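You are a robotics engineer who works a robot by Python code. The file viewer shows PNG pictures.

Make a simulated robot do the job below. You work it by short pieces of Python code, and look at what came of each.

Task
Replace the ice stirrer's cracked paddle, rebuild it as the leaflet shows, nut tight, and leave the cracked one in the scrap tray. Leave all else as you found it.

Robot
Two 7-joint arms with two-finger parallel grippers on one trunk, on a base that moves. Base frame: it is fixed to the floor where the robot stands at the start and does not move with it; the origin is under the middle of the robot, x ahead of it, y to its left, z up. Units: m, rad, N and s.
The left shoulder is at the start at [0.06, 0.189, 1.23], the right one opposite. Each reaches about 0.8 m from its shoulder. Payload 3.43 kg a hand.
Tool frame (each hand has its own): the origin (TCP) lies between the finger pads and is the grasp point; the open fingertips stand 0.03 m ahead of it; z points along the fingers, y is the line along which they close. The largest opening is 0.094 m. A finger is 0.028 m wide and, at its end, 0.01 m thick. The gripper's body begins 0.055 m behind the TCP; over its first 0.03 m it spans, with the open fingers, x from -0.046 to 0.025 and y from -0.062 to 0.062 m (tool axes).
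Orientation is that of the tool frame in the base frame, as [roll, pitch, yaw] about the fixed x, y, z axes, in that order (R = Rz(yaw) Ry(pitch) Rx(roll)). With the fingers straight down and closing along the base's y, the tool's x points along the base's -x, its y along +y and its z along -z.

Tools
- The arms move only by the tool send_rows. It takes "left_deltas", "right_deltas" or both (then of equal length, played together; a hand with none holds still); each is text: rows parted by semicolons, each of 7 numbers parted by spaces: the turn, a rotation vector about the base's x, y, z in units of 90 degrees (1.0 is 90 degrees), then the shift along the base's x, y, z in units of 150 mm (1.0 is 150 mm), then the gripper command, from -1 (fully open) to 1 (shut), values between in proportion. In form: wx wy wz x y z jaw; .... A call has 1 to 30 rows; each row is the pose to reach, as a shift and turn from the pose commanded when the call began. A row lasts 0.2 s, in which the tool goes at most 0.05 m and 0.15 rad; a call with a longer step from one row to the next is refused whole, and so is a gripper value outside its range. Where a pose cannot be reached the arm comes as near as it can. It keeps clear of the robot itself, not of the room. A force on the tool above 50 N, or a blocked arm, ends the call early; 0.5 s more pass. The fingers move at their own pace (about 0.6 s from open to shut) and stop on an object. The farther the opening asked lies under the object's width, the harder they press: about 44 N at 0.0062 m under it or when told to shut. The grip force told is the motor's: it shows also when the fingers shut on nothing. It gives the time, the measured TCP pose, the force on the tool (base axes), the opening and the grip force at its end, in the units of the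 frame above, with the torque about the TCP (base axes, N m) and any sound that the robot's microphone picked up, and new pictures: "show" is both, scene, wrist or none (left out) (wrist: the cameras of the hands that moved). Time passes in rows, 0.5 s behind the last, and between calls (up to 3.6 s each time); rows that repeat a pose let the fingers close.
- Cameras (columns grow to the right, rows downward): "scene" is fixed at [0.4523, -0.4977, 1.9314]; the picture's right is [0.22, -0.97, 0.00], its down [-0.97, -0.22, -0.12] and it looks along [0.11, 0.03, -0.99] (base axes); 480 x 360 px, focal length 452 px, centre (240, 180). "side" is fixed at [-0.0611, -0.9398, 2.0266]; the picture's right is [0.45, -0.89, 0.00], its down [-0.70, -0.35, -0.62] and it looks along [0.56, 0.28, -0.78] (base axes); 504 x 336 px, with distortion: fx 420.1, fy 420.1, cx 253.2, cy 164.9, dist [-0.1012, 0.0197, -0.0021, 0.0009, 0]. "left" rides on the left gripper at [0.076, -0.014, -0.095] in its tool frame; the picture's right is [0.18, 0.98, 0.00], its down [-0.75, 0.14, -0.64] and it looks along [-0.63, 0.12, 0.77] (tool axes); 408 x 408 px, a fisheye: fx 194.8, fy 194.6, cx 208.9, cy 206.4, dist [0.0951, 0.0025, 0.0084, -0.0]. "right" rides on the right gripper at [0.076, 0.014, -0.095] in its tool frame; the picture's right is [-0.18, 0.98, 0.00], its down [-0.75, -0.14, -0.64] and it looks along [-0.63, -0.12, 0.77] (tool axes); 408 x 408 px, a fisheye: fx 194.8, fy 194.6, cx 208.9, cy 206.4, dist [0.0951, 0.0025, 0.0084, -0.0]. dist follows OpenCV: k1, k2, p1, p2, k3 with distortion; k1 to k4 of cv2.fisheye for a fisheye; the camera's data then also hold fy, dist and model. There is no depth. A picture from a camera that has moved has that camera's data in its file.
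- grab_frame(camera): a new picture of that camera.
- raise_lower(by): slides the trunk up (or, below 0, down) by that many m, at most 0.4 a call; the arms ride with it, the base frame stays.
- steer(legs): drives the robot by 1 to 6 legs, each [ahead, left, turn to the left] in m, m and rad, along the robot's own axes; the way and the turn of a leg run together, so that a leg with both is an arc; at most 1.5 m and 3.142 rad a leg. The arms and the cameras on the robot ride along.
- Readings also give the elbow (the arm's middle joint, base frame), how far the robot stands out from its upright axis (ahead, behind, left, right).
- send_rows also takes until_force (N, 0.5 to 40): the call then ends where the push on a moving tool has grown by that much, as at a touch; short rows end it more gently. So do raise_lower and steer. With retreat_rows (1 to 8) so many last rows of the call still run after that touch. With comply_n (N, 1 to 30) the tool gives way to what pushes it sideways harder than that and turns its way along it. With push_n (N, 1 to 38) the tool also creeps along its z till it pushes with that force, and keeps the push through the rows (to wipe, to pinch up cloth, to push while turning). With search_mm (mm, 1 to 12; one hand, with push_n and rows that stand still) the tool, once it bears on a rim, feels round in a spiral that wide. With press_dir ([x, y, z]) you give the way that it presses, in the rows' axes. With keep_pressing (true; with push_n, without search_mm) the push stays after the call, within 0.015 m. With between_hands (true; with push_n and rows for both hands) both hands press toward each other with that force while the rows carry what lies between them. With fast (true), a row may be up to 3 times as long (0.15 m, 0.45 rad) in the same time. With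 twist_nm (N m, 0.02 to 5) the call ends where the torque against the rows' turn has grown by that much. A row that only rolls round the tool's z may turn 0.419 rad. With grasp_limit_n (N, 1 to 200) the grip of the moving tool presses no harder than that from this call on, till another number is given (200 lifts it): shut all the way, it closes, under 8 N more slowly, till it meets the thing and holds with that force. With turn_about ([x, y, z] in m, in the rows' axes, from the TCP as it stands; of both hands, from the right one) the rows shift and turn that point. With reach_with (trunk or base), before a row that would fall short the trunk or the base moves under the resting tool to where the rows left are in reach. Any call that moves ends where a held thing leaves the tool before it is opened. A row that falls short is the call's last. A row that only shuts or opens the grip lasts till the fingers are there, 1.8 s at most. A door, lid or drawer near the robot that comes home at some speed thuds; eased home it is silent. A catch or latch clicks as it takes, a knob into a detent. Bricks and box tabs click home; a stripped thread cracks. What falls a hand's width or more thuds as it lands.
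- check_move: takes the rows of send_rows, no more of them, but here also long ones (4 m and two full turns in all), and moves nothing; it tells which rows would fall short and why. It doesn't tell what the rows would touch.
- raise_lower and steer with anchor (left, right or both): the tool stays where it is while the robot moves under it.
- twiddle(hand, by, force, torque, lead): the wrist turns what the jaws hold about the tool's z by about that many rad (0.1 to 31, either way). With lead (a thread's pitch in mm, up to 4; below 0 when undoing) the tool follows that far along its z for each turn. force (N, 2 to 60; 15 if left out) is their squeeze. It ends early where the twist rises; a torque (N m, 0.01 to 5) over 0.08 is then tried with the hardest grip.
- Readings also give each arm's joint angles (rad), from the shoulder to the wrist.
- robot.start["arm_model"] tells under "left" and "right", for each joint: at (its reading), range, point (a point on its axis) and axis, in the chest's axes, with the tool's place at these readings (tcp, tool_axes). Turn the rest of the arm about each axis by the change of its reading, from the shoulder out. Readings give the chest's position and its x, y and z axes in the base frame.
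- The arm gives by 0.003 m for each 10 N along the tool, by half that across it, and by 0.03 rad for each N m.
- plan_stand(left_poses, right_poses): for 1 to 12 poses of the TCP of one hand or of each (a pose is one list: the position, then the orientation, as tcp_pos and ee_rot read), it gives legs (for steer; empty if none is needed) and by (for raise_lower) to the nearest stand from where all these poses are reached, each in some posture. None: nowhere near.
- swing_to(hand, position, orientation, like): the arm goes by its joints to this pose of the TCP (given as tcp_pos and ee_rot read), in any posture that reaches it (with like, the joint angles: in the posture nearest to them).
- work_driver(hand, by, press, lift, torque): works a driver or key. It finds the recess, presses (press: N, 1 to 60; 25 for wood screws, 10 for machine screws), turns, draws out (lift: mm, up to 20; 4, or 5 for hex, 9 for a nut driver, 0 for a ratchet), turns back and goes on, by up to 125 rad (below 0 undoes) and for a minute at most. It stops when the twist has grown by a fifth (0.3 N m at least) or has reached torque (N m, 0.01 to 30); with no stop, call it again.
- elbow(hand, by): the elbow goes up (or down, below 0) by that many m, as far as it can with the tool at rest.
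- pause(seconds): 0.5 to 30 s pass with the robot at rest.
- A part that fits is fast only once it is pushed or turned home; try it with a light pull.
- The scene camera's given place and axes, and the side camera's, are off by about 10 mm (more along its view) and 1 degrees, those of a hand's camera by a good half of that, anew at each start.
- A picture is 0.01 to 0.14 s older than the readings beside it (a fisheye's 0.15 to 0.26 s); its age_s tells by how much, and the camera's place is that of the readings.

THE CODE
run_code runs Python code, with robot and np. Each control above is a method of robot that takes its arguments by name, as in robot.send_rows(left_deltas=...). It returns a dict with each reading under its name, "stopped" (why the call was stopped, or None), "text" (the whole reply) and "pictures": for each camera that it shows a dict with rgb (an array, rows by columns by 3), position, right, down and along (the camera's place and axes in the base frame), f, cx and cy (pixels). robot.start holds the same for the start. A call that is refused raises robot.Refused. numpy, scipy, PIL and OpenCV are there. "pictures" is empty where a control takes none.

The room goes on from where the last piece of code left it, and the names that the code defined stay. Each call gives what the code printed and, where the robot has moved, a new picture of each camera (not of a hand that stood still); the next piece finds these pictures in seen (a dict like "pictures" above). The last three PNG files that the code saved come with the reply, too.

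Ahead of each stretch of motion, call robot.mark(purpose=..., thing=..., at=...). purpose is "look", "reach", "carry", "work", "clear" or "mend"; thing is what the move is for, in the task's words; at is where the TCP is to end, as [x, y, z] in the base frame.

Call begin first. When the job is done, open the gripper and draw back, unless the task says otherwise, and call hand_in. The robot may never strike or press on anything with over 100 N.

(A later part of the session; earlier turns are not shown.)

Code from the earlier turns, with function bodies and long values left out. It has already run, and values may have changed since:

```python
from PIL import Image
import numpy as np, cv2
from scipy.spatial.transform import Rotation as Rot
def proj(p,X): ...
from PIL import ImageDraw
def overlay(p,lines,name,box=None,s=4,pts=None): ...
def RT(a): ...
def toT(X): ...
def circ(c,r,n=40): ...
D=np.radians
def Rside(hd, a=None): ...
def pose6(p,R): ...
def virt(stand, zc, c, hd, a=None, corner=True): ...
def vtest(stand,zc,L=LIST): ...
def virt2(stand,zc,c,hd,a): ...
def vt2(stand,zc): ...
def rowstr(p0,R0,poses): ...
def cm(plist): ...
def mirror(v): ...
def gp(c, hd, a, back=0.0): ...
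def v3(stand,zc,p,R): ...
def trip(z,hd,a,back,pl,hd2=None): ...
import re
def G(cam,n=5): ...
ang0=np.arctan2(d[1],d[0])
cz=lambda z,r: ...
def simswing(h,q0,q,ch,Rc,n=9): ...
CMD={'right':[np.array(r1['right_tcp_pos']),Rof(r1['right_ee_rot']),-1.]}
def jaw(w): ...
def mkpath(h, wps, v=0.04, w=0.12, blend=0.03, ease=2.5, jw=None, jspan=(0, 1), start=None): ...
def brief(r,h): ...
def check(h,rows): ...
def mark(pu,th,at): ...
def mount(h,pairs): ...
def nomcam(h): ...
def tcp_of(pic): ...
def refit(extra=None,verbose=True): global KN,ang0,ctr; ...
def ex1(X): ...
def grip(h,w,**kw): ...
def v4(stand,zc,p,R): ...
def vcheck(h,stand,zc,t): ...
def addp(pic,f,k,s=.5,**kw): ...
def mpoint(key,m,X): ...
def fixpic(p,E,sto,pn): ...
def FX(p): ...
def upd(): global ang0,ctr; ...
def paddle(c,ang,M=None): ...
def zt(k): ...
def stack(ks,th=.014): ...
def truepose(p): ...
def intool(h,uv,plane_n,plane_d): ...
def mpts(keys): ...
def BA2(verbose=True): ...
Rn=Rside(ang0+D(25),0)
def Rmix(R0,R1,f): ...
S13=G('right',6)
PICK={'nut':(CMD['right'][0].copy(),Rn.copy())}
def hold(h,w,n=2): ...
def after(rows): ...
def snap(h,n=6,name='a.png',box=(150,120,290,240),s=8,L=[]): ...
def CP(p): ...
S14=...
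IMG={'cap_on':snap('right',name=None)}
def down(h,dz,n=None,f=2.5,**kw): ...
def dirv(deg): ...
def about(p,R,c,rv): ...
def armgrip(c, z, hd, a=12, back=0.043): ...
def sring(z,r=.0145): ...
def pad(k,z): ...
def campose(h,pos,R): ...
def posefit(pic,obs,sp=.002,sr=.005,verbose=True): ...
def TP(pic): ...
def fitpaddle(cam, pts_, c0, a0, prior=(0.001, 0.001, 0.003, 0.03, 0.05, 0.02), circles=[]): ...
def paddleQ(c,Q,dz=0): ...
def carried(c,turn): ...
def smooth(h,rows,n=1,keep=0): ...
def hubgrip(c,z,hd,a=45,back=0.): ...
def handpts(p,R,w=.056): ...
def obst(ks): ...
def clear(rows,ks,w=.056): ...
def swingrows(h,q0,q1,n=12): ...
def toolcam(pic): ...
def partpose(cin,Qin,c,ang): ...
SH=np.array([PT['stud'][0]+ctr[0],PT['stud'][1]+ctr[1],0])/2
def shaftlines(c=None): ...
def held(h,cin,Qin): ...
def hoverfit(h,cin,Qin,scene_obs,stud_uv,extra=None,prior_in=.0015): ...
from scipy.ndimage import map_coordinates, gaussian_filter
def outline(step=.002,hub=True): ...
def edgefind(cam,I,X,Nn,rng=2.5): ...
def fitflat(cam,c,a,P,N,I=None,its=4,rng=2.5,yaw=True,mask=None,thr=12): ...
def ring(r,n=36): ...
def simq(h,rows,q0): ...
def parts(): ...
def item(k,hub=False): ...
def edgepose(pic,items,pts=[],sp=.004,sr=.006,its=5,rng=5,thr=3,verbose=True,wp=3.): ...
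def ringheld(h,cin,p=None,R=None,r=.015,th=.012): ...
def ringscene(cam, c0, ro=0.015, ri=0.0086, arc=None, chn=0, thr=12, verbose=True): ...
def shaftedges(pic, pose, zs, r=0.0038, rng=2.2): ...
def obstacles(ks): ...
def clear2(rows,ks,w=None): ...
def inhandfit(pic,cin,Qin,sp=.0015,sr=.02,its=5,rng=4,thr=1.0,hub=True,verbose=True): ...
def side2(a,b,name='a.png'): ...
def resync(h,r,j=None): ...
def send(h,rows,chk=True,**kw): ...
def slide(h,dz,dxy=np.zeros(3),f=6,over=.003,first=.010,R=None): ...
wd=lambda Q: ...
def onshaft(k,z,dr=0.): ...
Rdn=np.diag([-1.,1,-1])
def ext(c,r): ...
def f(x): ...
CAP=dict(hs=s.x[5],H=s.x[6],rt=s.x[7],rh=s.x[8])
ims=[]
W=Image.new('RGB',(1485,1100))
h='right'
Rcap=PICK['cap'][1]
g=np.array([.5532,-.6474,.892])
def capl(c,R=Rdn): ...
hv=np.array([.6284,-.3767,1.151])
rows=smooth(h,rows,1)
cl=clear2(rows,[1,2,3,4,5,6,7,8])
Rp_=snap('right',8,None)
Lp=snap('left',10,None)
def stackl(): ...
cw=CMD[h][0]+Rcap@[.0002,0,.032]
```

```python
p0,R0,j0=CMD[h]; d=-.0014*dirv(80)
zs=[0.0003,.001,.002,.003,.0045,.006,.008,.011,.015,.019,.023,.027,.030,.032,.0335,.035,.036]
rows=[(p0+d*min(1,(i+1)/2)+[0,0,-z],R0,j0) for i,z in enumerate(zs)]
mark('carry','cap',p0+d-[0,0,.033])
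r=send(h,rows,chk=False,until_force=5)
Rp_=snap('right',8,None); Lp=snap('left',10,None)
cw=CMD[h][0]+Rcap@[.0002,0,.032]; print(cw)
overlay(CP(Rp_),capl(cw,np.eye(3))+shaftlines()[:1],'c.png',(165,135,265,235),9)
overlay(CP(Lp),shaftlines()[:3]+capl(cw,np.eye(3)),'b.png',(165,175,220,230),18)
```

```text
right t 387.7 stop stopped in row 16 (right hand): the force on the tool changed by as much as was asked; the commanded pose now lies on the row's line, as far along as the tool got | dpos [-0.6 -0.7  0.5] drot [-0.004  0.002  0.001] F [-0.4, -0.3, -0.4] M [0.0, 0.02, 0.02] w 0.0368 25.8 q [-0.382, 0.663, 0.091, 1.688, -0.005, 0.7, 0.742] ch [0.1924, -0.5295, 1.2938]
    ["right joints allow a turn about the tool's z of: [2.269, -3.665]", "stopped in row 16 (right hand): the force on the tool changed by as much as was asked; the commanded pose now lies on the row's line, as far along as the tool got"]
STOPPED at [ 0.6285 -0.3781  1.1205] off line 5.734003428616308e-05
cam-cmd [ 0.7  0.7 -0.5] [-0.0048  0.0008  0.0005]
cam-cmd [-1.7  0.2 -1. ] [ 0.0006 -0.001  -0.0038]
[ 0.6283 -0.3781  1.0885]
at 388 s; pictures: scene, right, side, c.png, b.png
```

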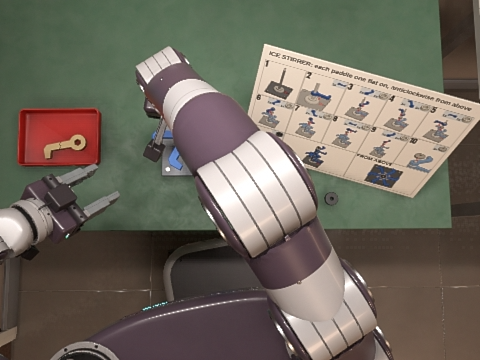

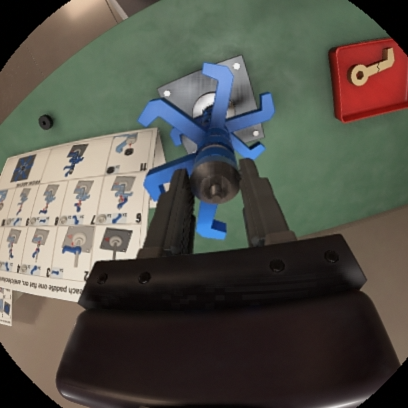

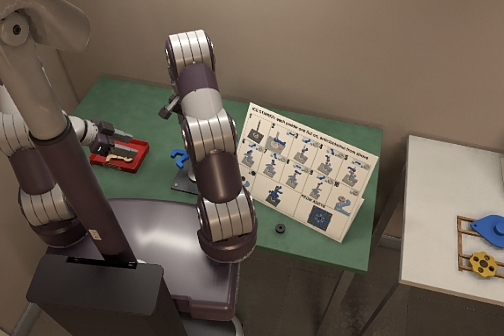

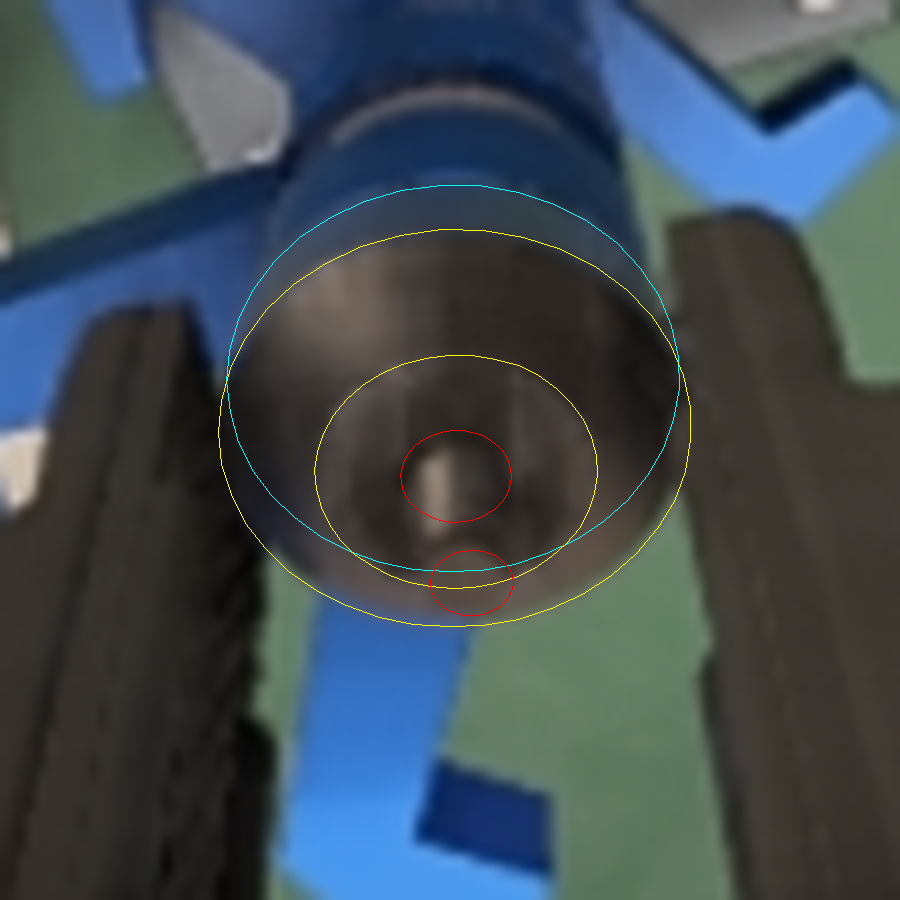

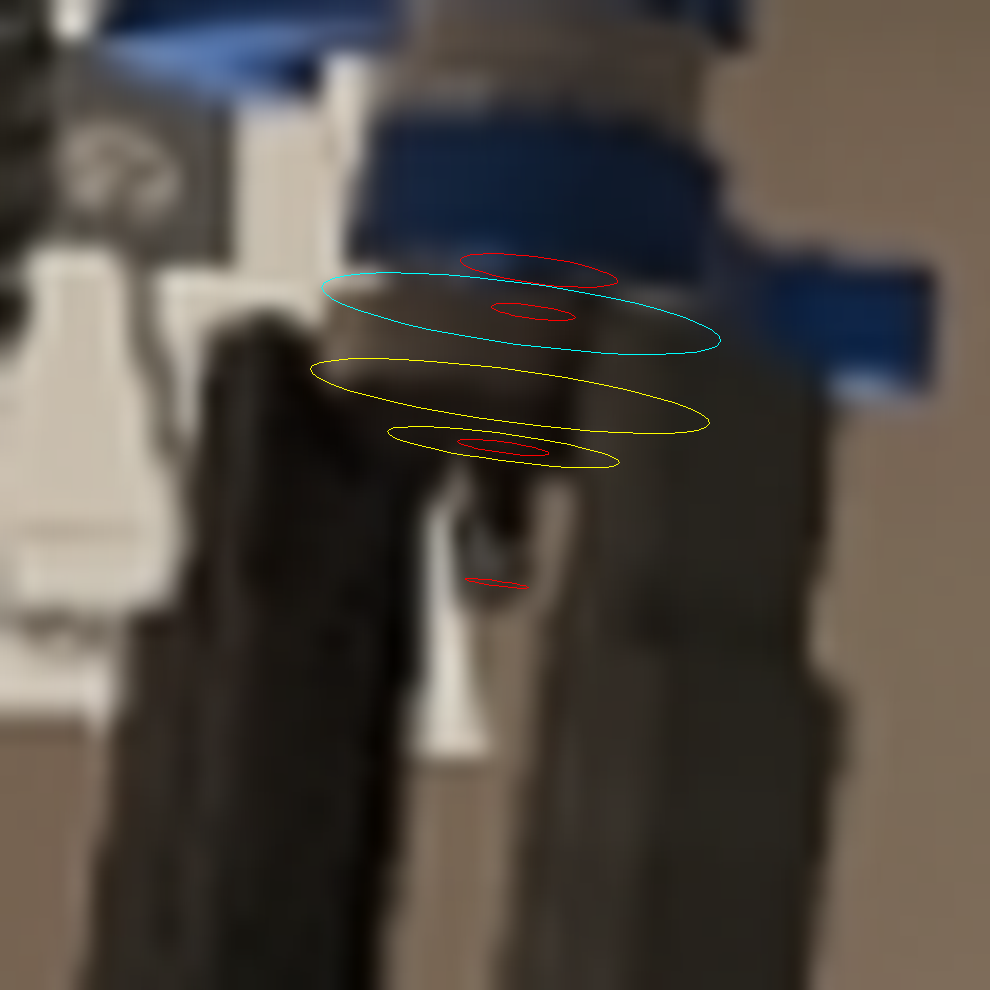

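```python
IMG['cap_on2']=Rp_; IMG['l_cap']=Lp
p0,R0,_=CMD[h]; Rup=lambda hd:Rside(ang0+D(hd),0.)
print(np.abs(Rup(25)-Rn).max())
g=np.array([.5678,-.7125,.8927]); Rg=Rup(60)
w2=g+[0,.03,.24]
rows=mkpath(h,[(p0+[0,0,.055],R0,.025),(w2,Rup(50),.045),(g+[0,0,.022],Rg,.04),(g,Rg,.008)],blend=[.02,.10,.01],start=[p0,R0,jaw(.052)],jw=jaw(.046),jspan=(.4,.8))
ST=CMD[h]; CMD[h]=[p0,R0,jaw(.052)]; rows=smooth(h,rows,1,keep=2); CMD[h]=ST
cl=clear2(rows,[1,2,3,4,5,6,7,8]); print(len(rows),cl)
hv=np.array([.6284,-.3780,1.151])
r2=mkpath(h,[(g+[0,0,.03],Rg,.02),(g+[0,0.03,.26],Rup(100),.045),(hv+[0,0,.022],Rup(160),.042),(hv,Rup(160),.009)],blend=[.01,.10,.014],start=[g,Rg,jaw(.024)])
print(len(r2),clear2(r2,[1,2,3,4,5,6,7,8]))
Q=simq(h,rows+r2,r['right_joint angles']); print(np.round(Q[::3],2)); print(check(h,rows[1::2]+r2[1::2]))
```

```text
0.00033326233641728376
22 [14, 25, 27, 29, 32, 56, 81, 94, 117, 132, 129, 123, 113, 98, 80, 62, 46, 33, 28, 26, 25, 25]
21 [32, 35, 46, 65, 86, 105, 121, 134, 143, 147, 149, 124, 101, 86, 68, 42, 31, 28, 21, 17, 15]
[[-0.38  0.67  0.09  1.68 -0.    0.7   0.74  0.  ]
 [-0.35  0.54  0.07  1.77 -0.    0.76  0.62  0.  ]
 [-0.18  0.35  0.16  2.06 -0.    0.58  0.12  0.01]
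 [ 0.09  0.22  0.23  2.27 -0.    0.42 -0.49  0.02]
 [ 0.36  0.29  0.35  2.32 -0.    0.18 -1.05  0.02]
 [ 0.48  0.62  0.52  2.14  0.   -0.13 -1.29  0.01]
 [ 0.52  0.89  0.58  1.93  0.   -0.26 -1.38  0.  ]
 [ 0.52  0.93  0.58  1.89  0.   -0.27 -1.38  0.  ]
 [ 0.51  0.8   0.56  2.    0.   -0.23 -1.41  0.  ]
 [ 0.45  0.43  0.42  2.27 -0.03  0.02 -1.67  0.03]
 [ 0.29  0.19  0.25  2.35 -0.    0.35 -1.89  0.  ]
 [-0.    0.23  0.18  2.22 -0.    0.51 -1.95  0.  ]
 [-0.25  0.41  0.11  1.97 -0.    0.65 -2.06  0.  ]
 [-0.38  0.61  0.04  1.69 -0.    0.8  -2.23  0.  ]
 [-0.38  0.63  0.06  1.69 -0.    0.76 -2.23  0.  ]]
True
at 388 s; pictures: scene, side
```

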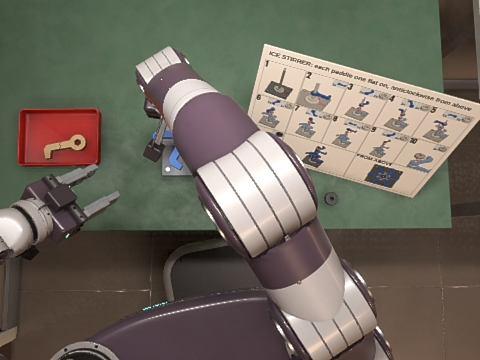

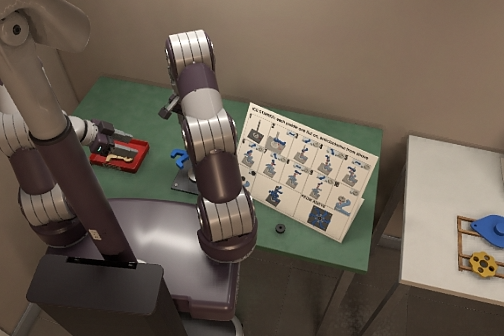

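```python
Rg=Rup(45)
rows=mkpath(h,[(p0+[0,0,.055],R0,.025),(g+[.01,.09,.27],Rg,.045),(g+[0,0,.17],Rg,.045),(g+[0,0,.022],Rg,.04),(g,Rg,.008)],blend=[.02,.06,.06,.01],start=[p0,R0,jaw(.052)],jw=jaw(.046),jspan=(.4,.8))
ST=CMD[h]; CMD[h]=[p0,R0,jaw(.052)]; rows=smooth(h,rows,2,keep=2); CMD[h]=ST
cl=clear2(rows,[1,2,3,4,5,6,7,8]); print(len(rows),cl); assert min(cl[1:])>=20
mark('clear','cap',p0+[0,0,.055])
r=send(h,[(p0,R0,jaw(.052))]*2,chk=False)
mark('reach','nut',g)
r=send(h,rows+[(g,Rg,jaw(.023))]*3)
Rp_=snap('right',8,None); IMG['nut_tab2']=Rp_; Lp=snap('left',10,None); IMG['l_cap2']=Lp
def nutl(c,R=Rdn,H=.012):
    f=lambda z,r:circ([0,0,z],r)@R.T+c
    return [(f(0,.0145),'cyan'),(f(H,.0145),'yellow'),(f(H,.0043),'red')]
a=overlay(toolcam(Rp_),nutl(np.array([0,0,.0327])),None,(175,145,255,225),9); b=overlay(toolcam(S13),nutl(np.array([0,0,.0334])),None,(175,145,255,225),9); side2(a,b,'c.png')
overlay(CP(Lp),[],'b.png',(165,175,220,230),18)
```

```text
22 [14, 25, 24, 29, 34, 54, 82, 99, 117, 139, 137, 130, 117, 101, 86, 69, 54, 42, 36, 34, 33, 33]
right t 388.5 stop None | dpos [-0.6 -0.7  0.6] drot [-0.005  0.002  0.001] F [0.3, -0.6, -0.5] M [0.0, -0.04, -0.04] w 0.0518 0.1 q [-0.382, 0.663, 0.091, 1.688, -0.005, 0.702, 0.742] ch [0.1924, -0.5295, 1.2938]
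    ['left_mean force: [0.17, 0.18, -0.18]', 'right_mean force: [-0.26, 0.1, -0.13]', "right joints allow a turn about the tool's z of: [2.269, -3.665]"]
right t 395.0 stop None | dpos [0.1 1.4 0. ] drot [-0.    -0.     0.001] F [0.1, -1.2, 0.6] M [-0.03, 0.01, -0.01] w 0.0289 42.6 q [0.518, 0.881, 0.641, 1.871, -0.003, -0.251, -1.117] ch [0.1929, -0.5299, 1.295]
    ['left_mean force: [0.17, 0.01, -0.13]', 'right_mean force: [0.17, 0.0, 0.34]', "right joints allow a turn about the tool's z of: [4.014, -1.745]"]
cam-cmd [-1.7  1.1 -0.6] [-0.0003  0.0007  0.0013]
cam-cmd [-0.6 -0.9  1. ] [ 0.0014  0.0003 -0.0022]
at 395 s; pictures: scene, right, side, c.png, b.png
```

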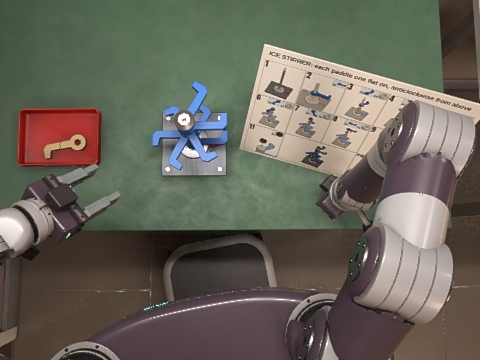

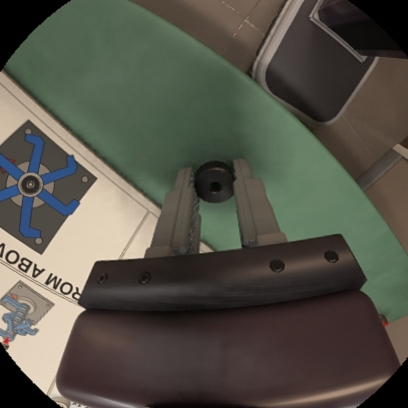

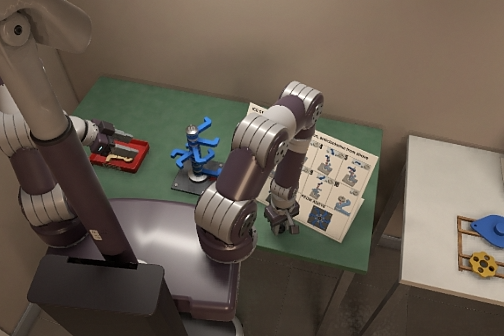

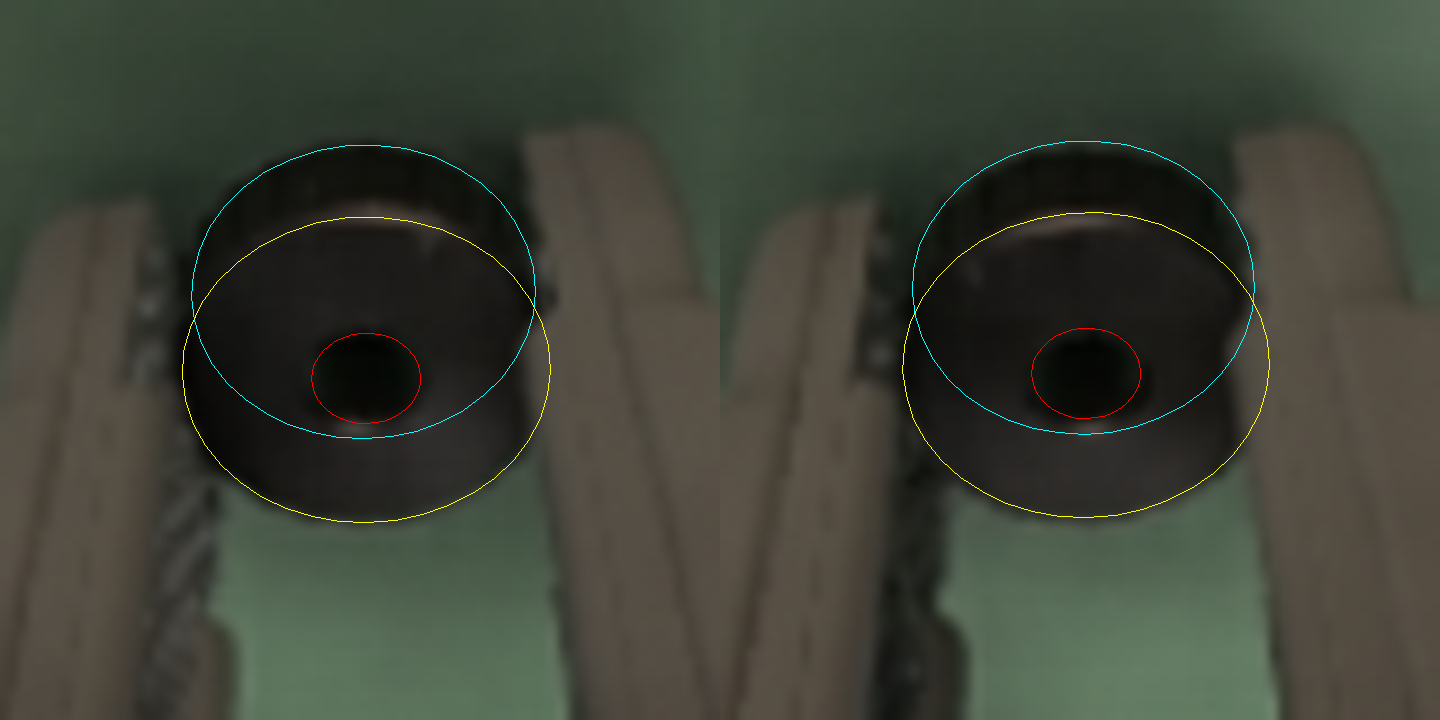

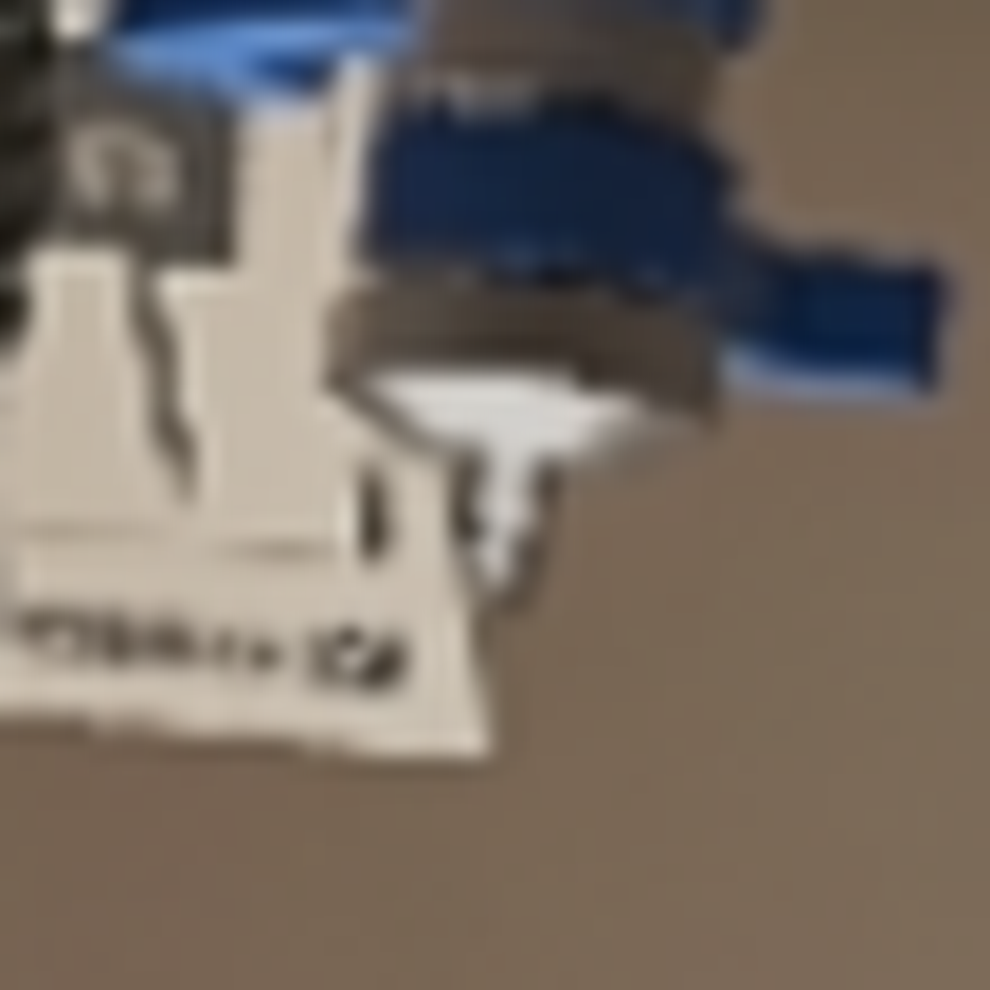

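```python
hv=np.array([.6284,-.3778,1.152]); Rw=Rup(160)
r2=mkpath(h,[(g+[0,0,.03],Rg,.02),(g+[0,0.0,.19],Rg,.045),(g+[.012,0.07,.275],Rup(75),.045),(hv+[0,0,.02],Rup(152),.042),(hv,Rw,.009)],blend=[.01,.05,.05,.014],w=.135)
r2=smooth(h,r2,2); cl=clear2(r2,[1,2,3,4,5,6,7,8]); print(len(r2),cl); assert min(cl)>12
mark('carry','nut',hv-[0,0,.006])
r=send(h,r2)
Rp_=snap('right',8,None); Lp=snap('left',10,None)
nw=CMD[h][0]+Rw@[.0001,0,.0327]; ZC=1.0875
overlay(CP(Rp_),capl(SH+[0,0,ZC],np.eye(3))[:3]+nutl(nw,np.eye(3))[:1],'c.png',(165,120,265,220),10)
a=overlay(CP(Lp),shaftlines()[:1]+nutl(nw,np.eye(3)),None,(172,180,215,230),16); b=overlay(CP(Lp),[],None,(172,180,215,230),16); side2(a,b,'b.png')
```

```text
24 [36, 41, 52, 69, 88, 106, 120, 133, 142, 149, 152, 151, 135, 116, 99, 89, 75, 53, 36, 29, 25, 22, 18, 16]
right t 401.0 stop None | dpos [0.  0.5 0.3] drot [ 0.001  0.003 -0.005] F [-0.8, -0.2, 0.2] M [0.03, 0.01, -0.04] w 0.0289 42.2 q [-0.38, 0.593, 0.115, 1.663, 0.002, 0.771, -2.227] ch [0.192, -0.5282, 1.297]
    ["right joints allow a turn about the tool's z of: [5.236, -0.698]"]
cam-cmd [-0.7 -0.  -1.8] [ 0.0007  0.0031 -0.0042]
cam-cmd [-2.   0.6  0.6] [ 0.0001 -0.003  -0.0021]
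at 401 s; pictures: scene, right, side, c.png, b.png
```

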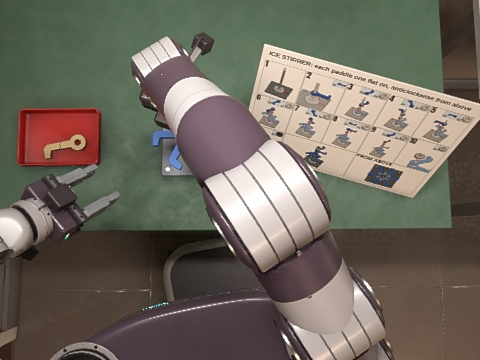

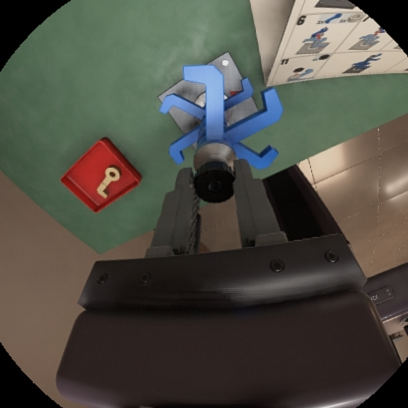

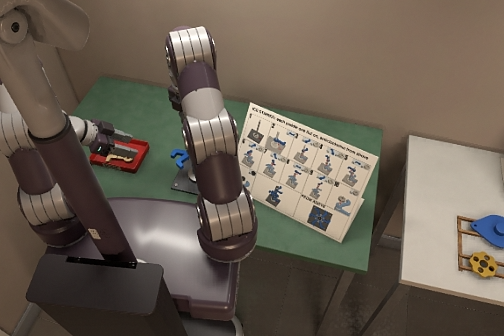

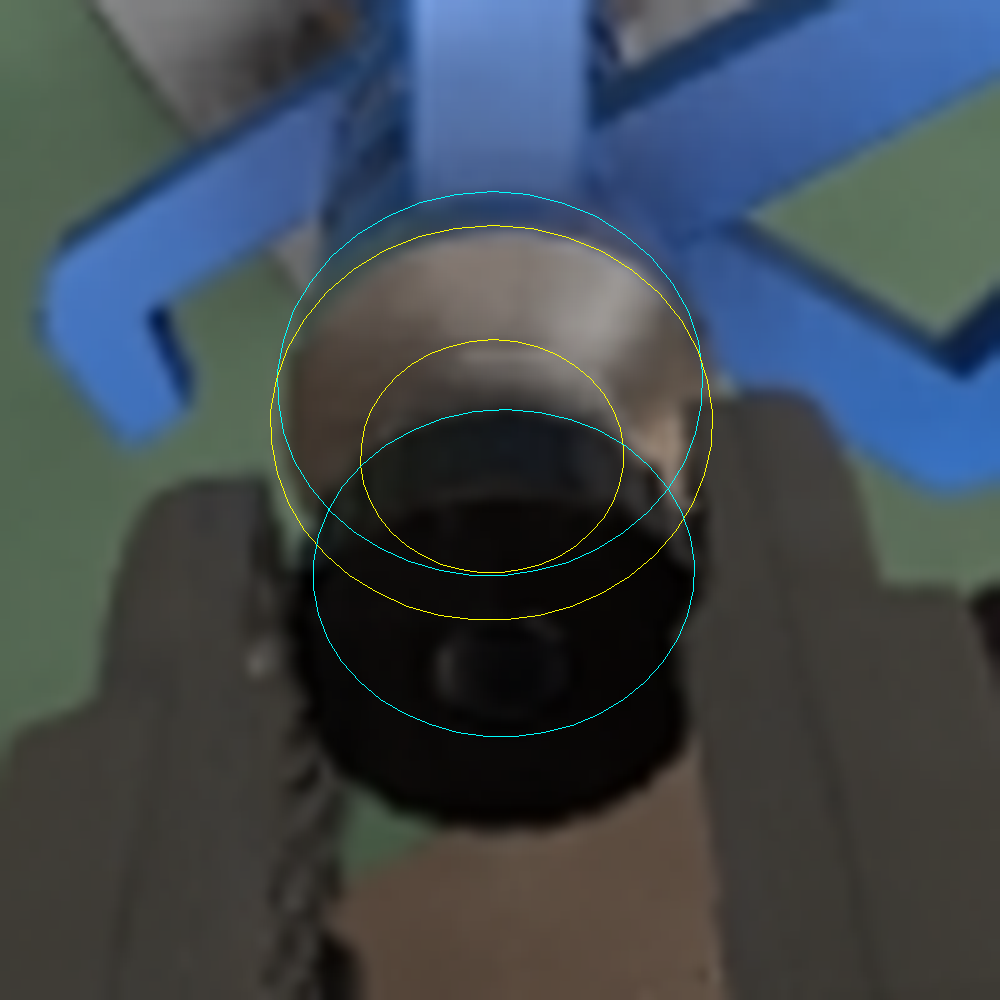

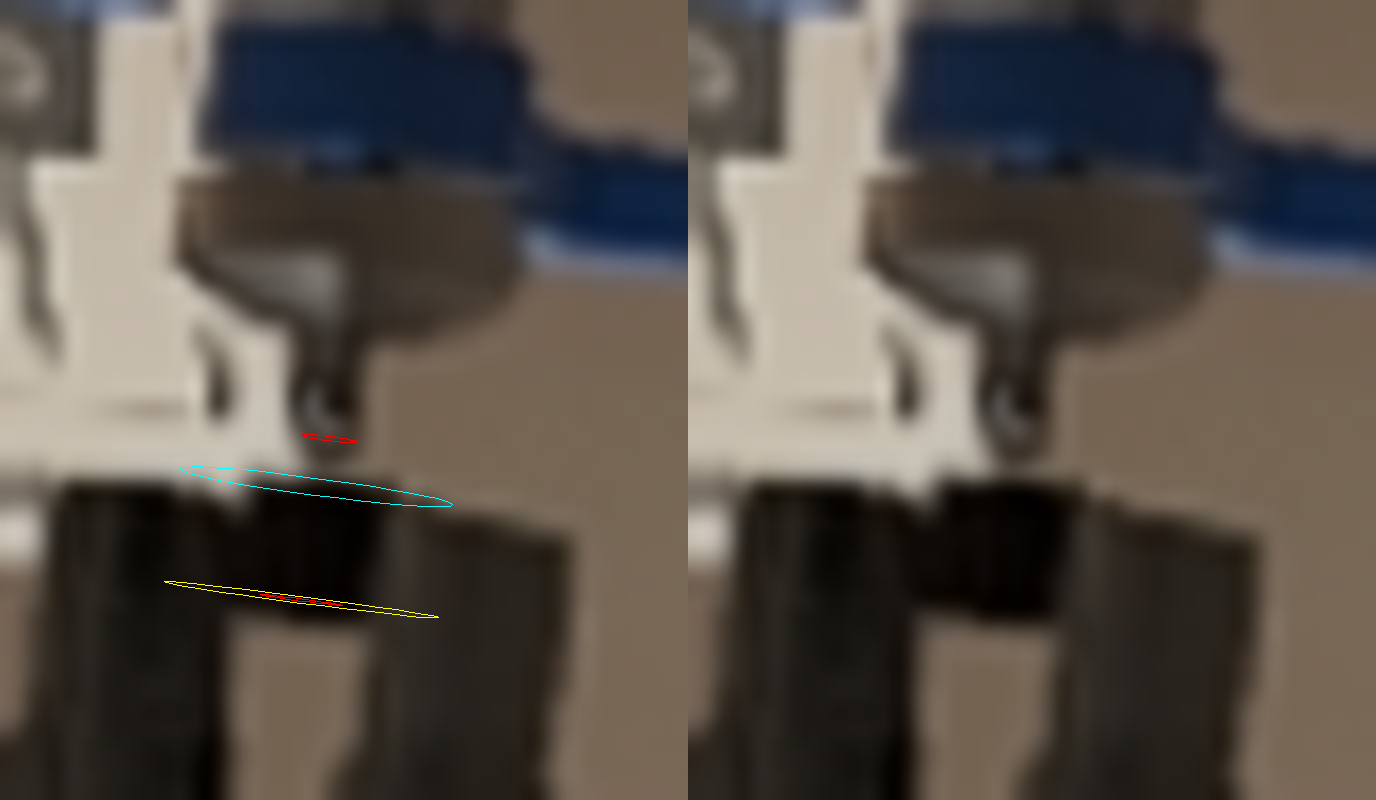

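```python
IMG['nut_hov']=Rp_; IMG['l_nut_hov']=Lp
def enh(p,box,s,gam=.6):
    a=(np.clip(p['rgb']/255.,0,1)**gam*255).astype(np.uint8); im=Image.fromarray(a).crop(box); return im.resize((im.width*s,im.height*s),Image.BICUBIC)
box=(190,150,240,225); ims=[enh(p,box,11) for p in (S14,IMG['cap_on'],IMG['cap_on2'])]
W=Image.new('RGB',(1650,825)); [W.paste(im,(550*i,0)) for i,im in enumerate(ims)]; W.save('b.png')
ims=[enh(p,(175,178,215,215),14) for p in (IMG['l_rest0'],IMG['l_cap2'],Lp)]
W=Image.new('RGB',(1680,518)); [W.paste(im,(560*i,0)) for i,im in enumerate(ims)]; W.save('c.png')
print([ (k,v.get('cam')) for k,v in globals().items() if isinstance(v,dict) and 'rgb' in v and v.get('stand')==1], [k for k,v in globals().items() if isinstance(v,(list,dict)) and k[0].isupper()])
```

```text
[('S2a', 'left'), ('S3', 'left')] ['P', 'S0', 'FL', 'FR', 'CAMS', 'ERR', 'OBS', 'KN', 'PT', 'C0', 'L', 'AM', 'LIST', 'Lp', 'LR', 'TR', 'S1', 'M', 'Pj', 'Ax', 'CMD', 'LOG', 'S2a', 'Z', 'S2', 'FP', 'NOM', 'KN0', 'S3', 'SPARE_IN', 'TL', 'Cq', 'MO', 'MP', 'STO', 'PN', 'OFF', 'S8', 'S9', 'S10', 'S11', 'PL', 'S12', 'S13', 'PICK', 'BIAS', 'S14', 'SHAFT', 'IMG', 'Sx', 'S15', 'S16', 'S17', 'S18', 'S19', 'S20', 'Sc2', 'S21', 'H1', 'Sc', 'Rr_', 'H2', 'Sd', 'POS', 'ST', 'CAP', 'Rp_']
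at 401 s; pictures: b.png, c.png
```

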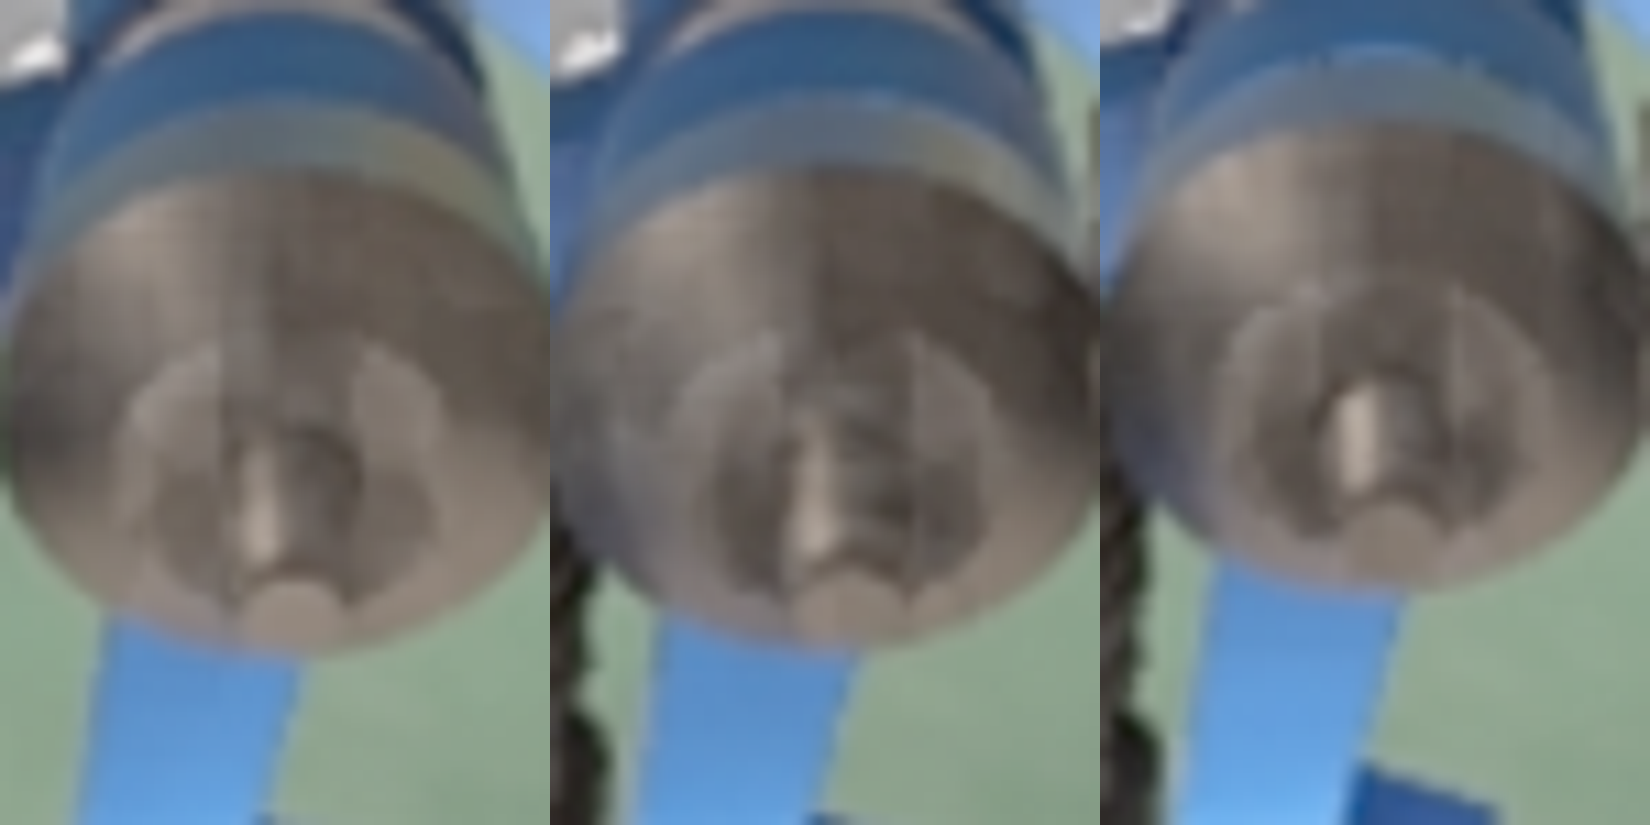

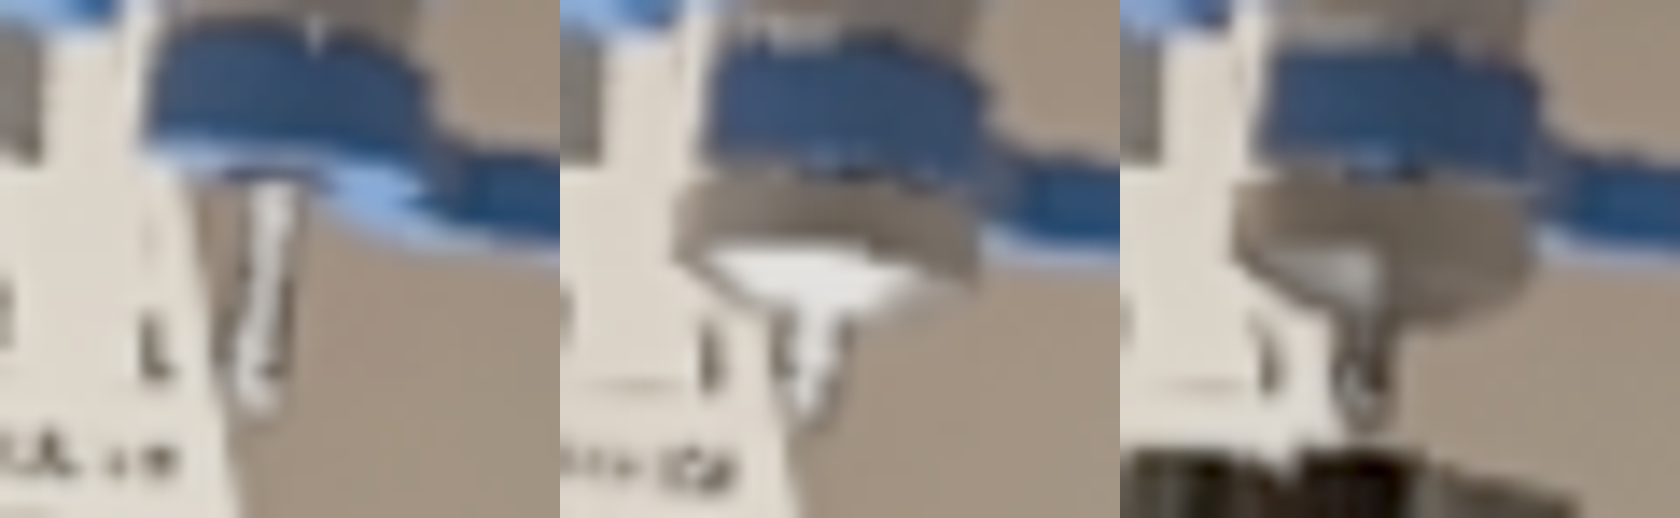

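```python
L2=snap('left',24,None)
def rect(p,y0=0,w=.03,z0=1.045,z1=1.14,s=.0001,gam=.7):
    cam=CP(p); ys=np.arange(-w,w,s); zs=np.arange(z1,z0,-s); Y,Z_=np.meshgrid(ys,zs)
    X=SH+Y[...,None]*(-dirv(40))+Z_[...,None]*np.array([0,0,1.]); u=proj(cam,X.reshape(-1,3))
    return np.stack([map_coordinates(p['rgb'][...,k].astype(float),[u[:,1]-.5,u[:,0]-.5],order=3).reshape(Y.shape) for k in range(3)],-1),zs,ys
out=[]
for p in (IMG['l_cap'],IMG['l_cap2'],L2):
    A_,zs,ys=rect(p,w=.027); im=Image.fromarray((np.clip(A_/255,0,1)**.7*255).astype(np.uint8)); d=ImageDraw.Draw(im)
    for z in np.arange(1.05,1.14,.005): yy=(1.14-z)/.0001; d.line([(0,yy),(14,yy)],fill='red'); d.text((16,yy-5),'%.3f'%z,fill='red'); d.line([(262,yy),(278,yy)],fill='red')
    out.append(im)
W=Image.new('RGB',(sum(i.width for i in out),out[0].height)); x=0
for i in out: W.paste(i,(x,0)); x+=i.width
W.save('b.png')
```

```text
cam-cmd [-2.   0.6  0.6] [ 0.0001 -0.003  -0.0021]
at 401 s; pictures: b.png
```

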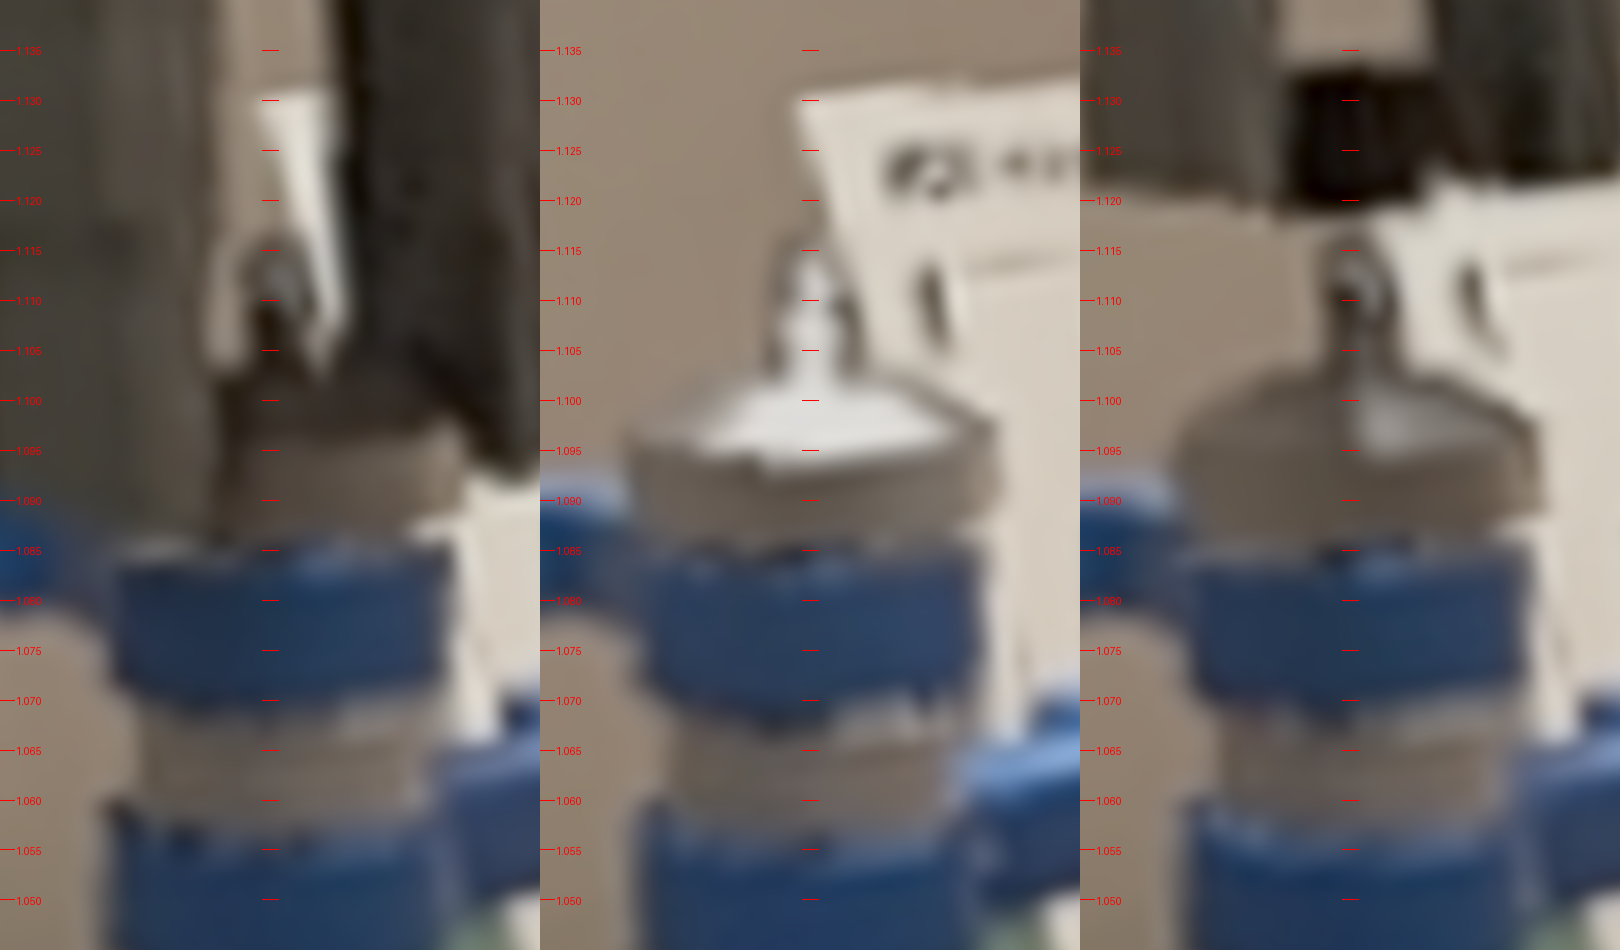

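```python
p0,R0,j0=CMD[h]; d=.00035*dirv(250)+.00015*dirv(340)
zs=np.arange(.001,.0121,.001)
rows=[(p0+d+[0,0,-z],R0,j0) for z in zs]
mark('work','nut',p0+d-[0,0,.005])
r=send(h,rows,chk=False,until_force=3)
def lview(name='b.png',n=16,ref=None):
    global Lp
    Lp=snap('left',n,None); out=[]
    for p in ([ref] if ref is not None else [])+[Lp]:
        A_,zs,ys=rect(p,w=.03,z0=1.06,z1=1.145); im=Image.fromarray((np.clip(A_/255,0,1)**.6*255).astype(np.uint8)); d=ImageDraw.Draw(im)
        for z in np.arange(1.065,1.145,.005): yy=(1.145-z)/.0001; d.line([(0,yy),(14,yy)],fill='red'); d.text((16,yy-5),'%.3f'%z,fill='red'); d.line([(294,yy),(306,yy)],fill='red')
        out.append(im)
    side2(*out,name) if len(out)==2 else out[0].save(name)
lview(ref=L2); Rp_=snap('right',8,None); enh(Rp_,(175,130,255,220),10,.5).save('c.png')
```

```text
right t 402.9 stop stopped in row 7 (right hand): the force on the tool changed by as much as was asked; the commanded pose now lies on the row's line, as far along as the tool got | dpos [-0.7  0.2  0.8] drot [ 0.001  0.005 -0.005] F [-0.5, 0.8, 0.5] M [0.01, 0.01, -0.02] w 0.0289 43.2 q [-0.38, 0.597, 0.119, 1.662, 0.003, 0.764, -2.227] ch [0.1919, -0.5282, 1.297]
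    ["right joints allow a turn about the tool's z of: [5.236, -0.698]", "stopped in row 7 (right hand): the force on the tool changed by as much as was asked; the commanded pose now lies on the row's line, as far along as the tool got"]
STOPPED at [ 0.6285 -0.3782  1.1479] off line 0.0012167355841325401
cam-cmd [-2.   0.7  0.6] [ 0.0001 -0.0029 -0.0021]
cam-cmd [-1.4  1.  -0.8] [ 0.0006  0.004  -0.0036]
at 403 s; pictures: scene, side, b.png, c.png
```

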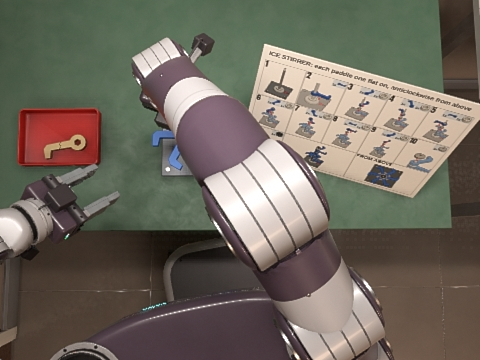

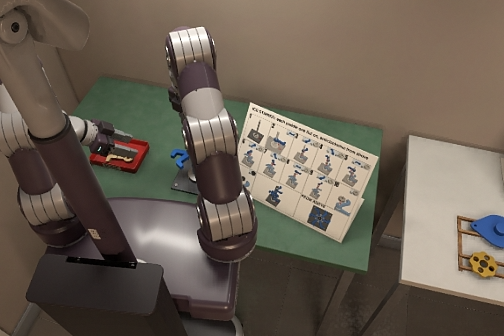

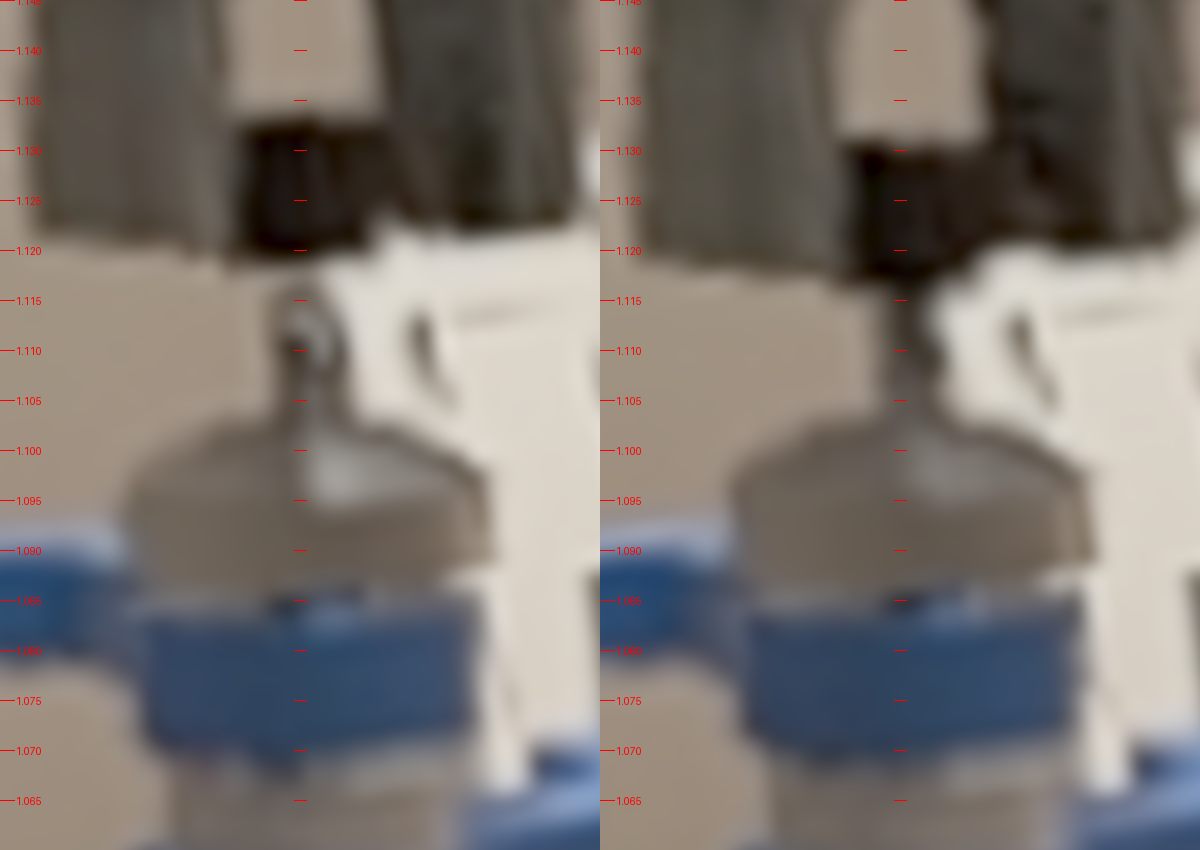

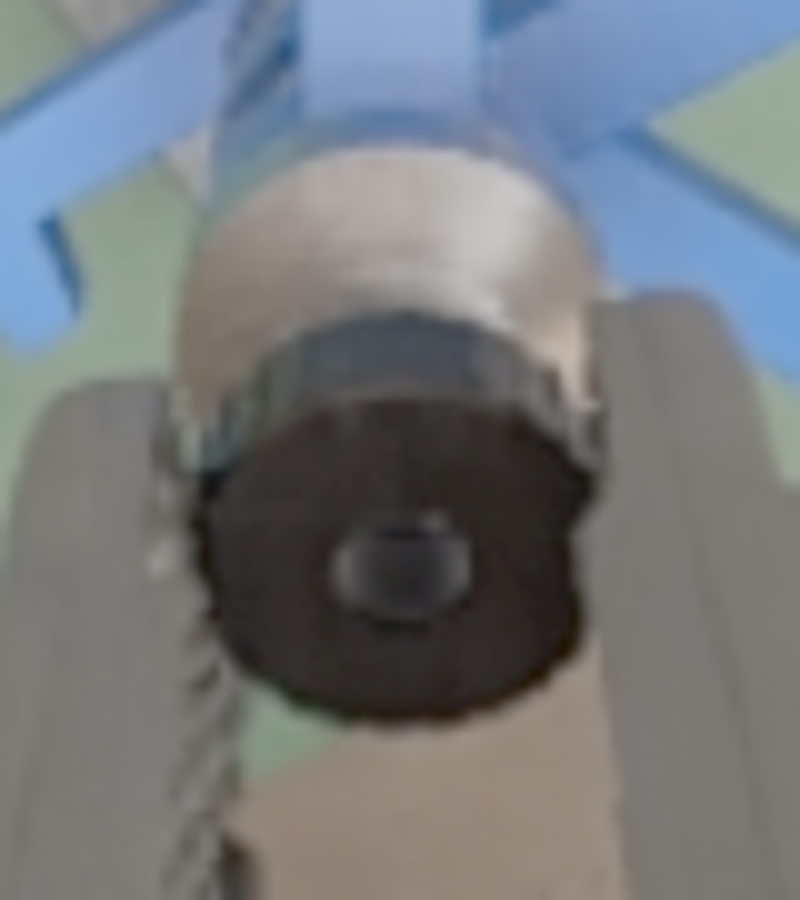

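```python
p0,R0,j0=CMD[h]
an=np.cumsum([.1,.2,.3]+[.36]*11+[.28,.16]); print(an[-1])
rows=[(p0.copy(),RT(-a)@R0,j0) for a in an]
mark('work','nut',p0-[0,0,.002])
r=robot.send_rows(right_deltas=rowstr(p0,R0,rows),push_n=4,twist_nm=.25)
def tell(r): print([l for l in r['text'].split('\n') if not re.match(r'(left_|right_el|trunk|robot x|stands|chest)',l)])
tell(r)
lview(ref=Lp); Rp_=G('right',8); enh(Rp_,(175,130,255,220),10,.5).save('c.png'); print(tcp_of(Rp_)[0])
```

```text
5.0
['clock: 406.4', 'right_tcp_pos: [0.6271, -0.3793, 1.1406]', 'right_ee_rot: [-3.139, 0.003, 1.147]', 'right_force: [-3.4, -1.6, 4.3]', 'right_moment: [-0.01, -0.01, 0.03]', 'right_gripper_width: 0.0289', 'right_finger_force: 43.0', 'right_joint angles: [-0.379, 0.576, 0.197, 1.618, 0.002, 0.752, 2.768]', "right joints allow a turn about the tool's z of: [0.175, -5.76]"]
cam-cmd [-2.1  1.4 -0.1] [ 0.0002 -0.001  -0.0012]
[ 0.6273 -0.3782  1.1403]
at 406 s; pictures: scene, right, side, b.png, c.png
```

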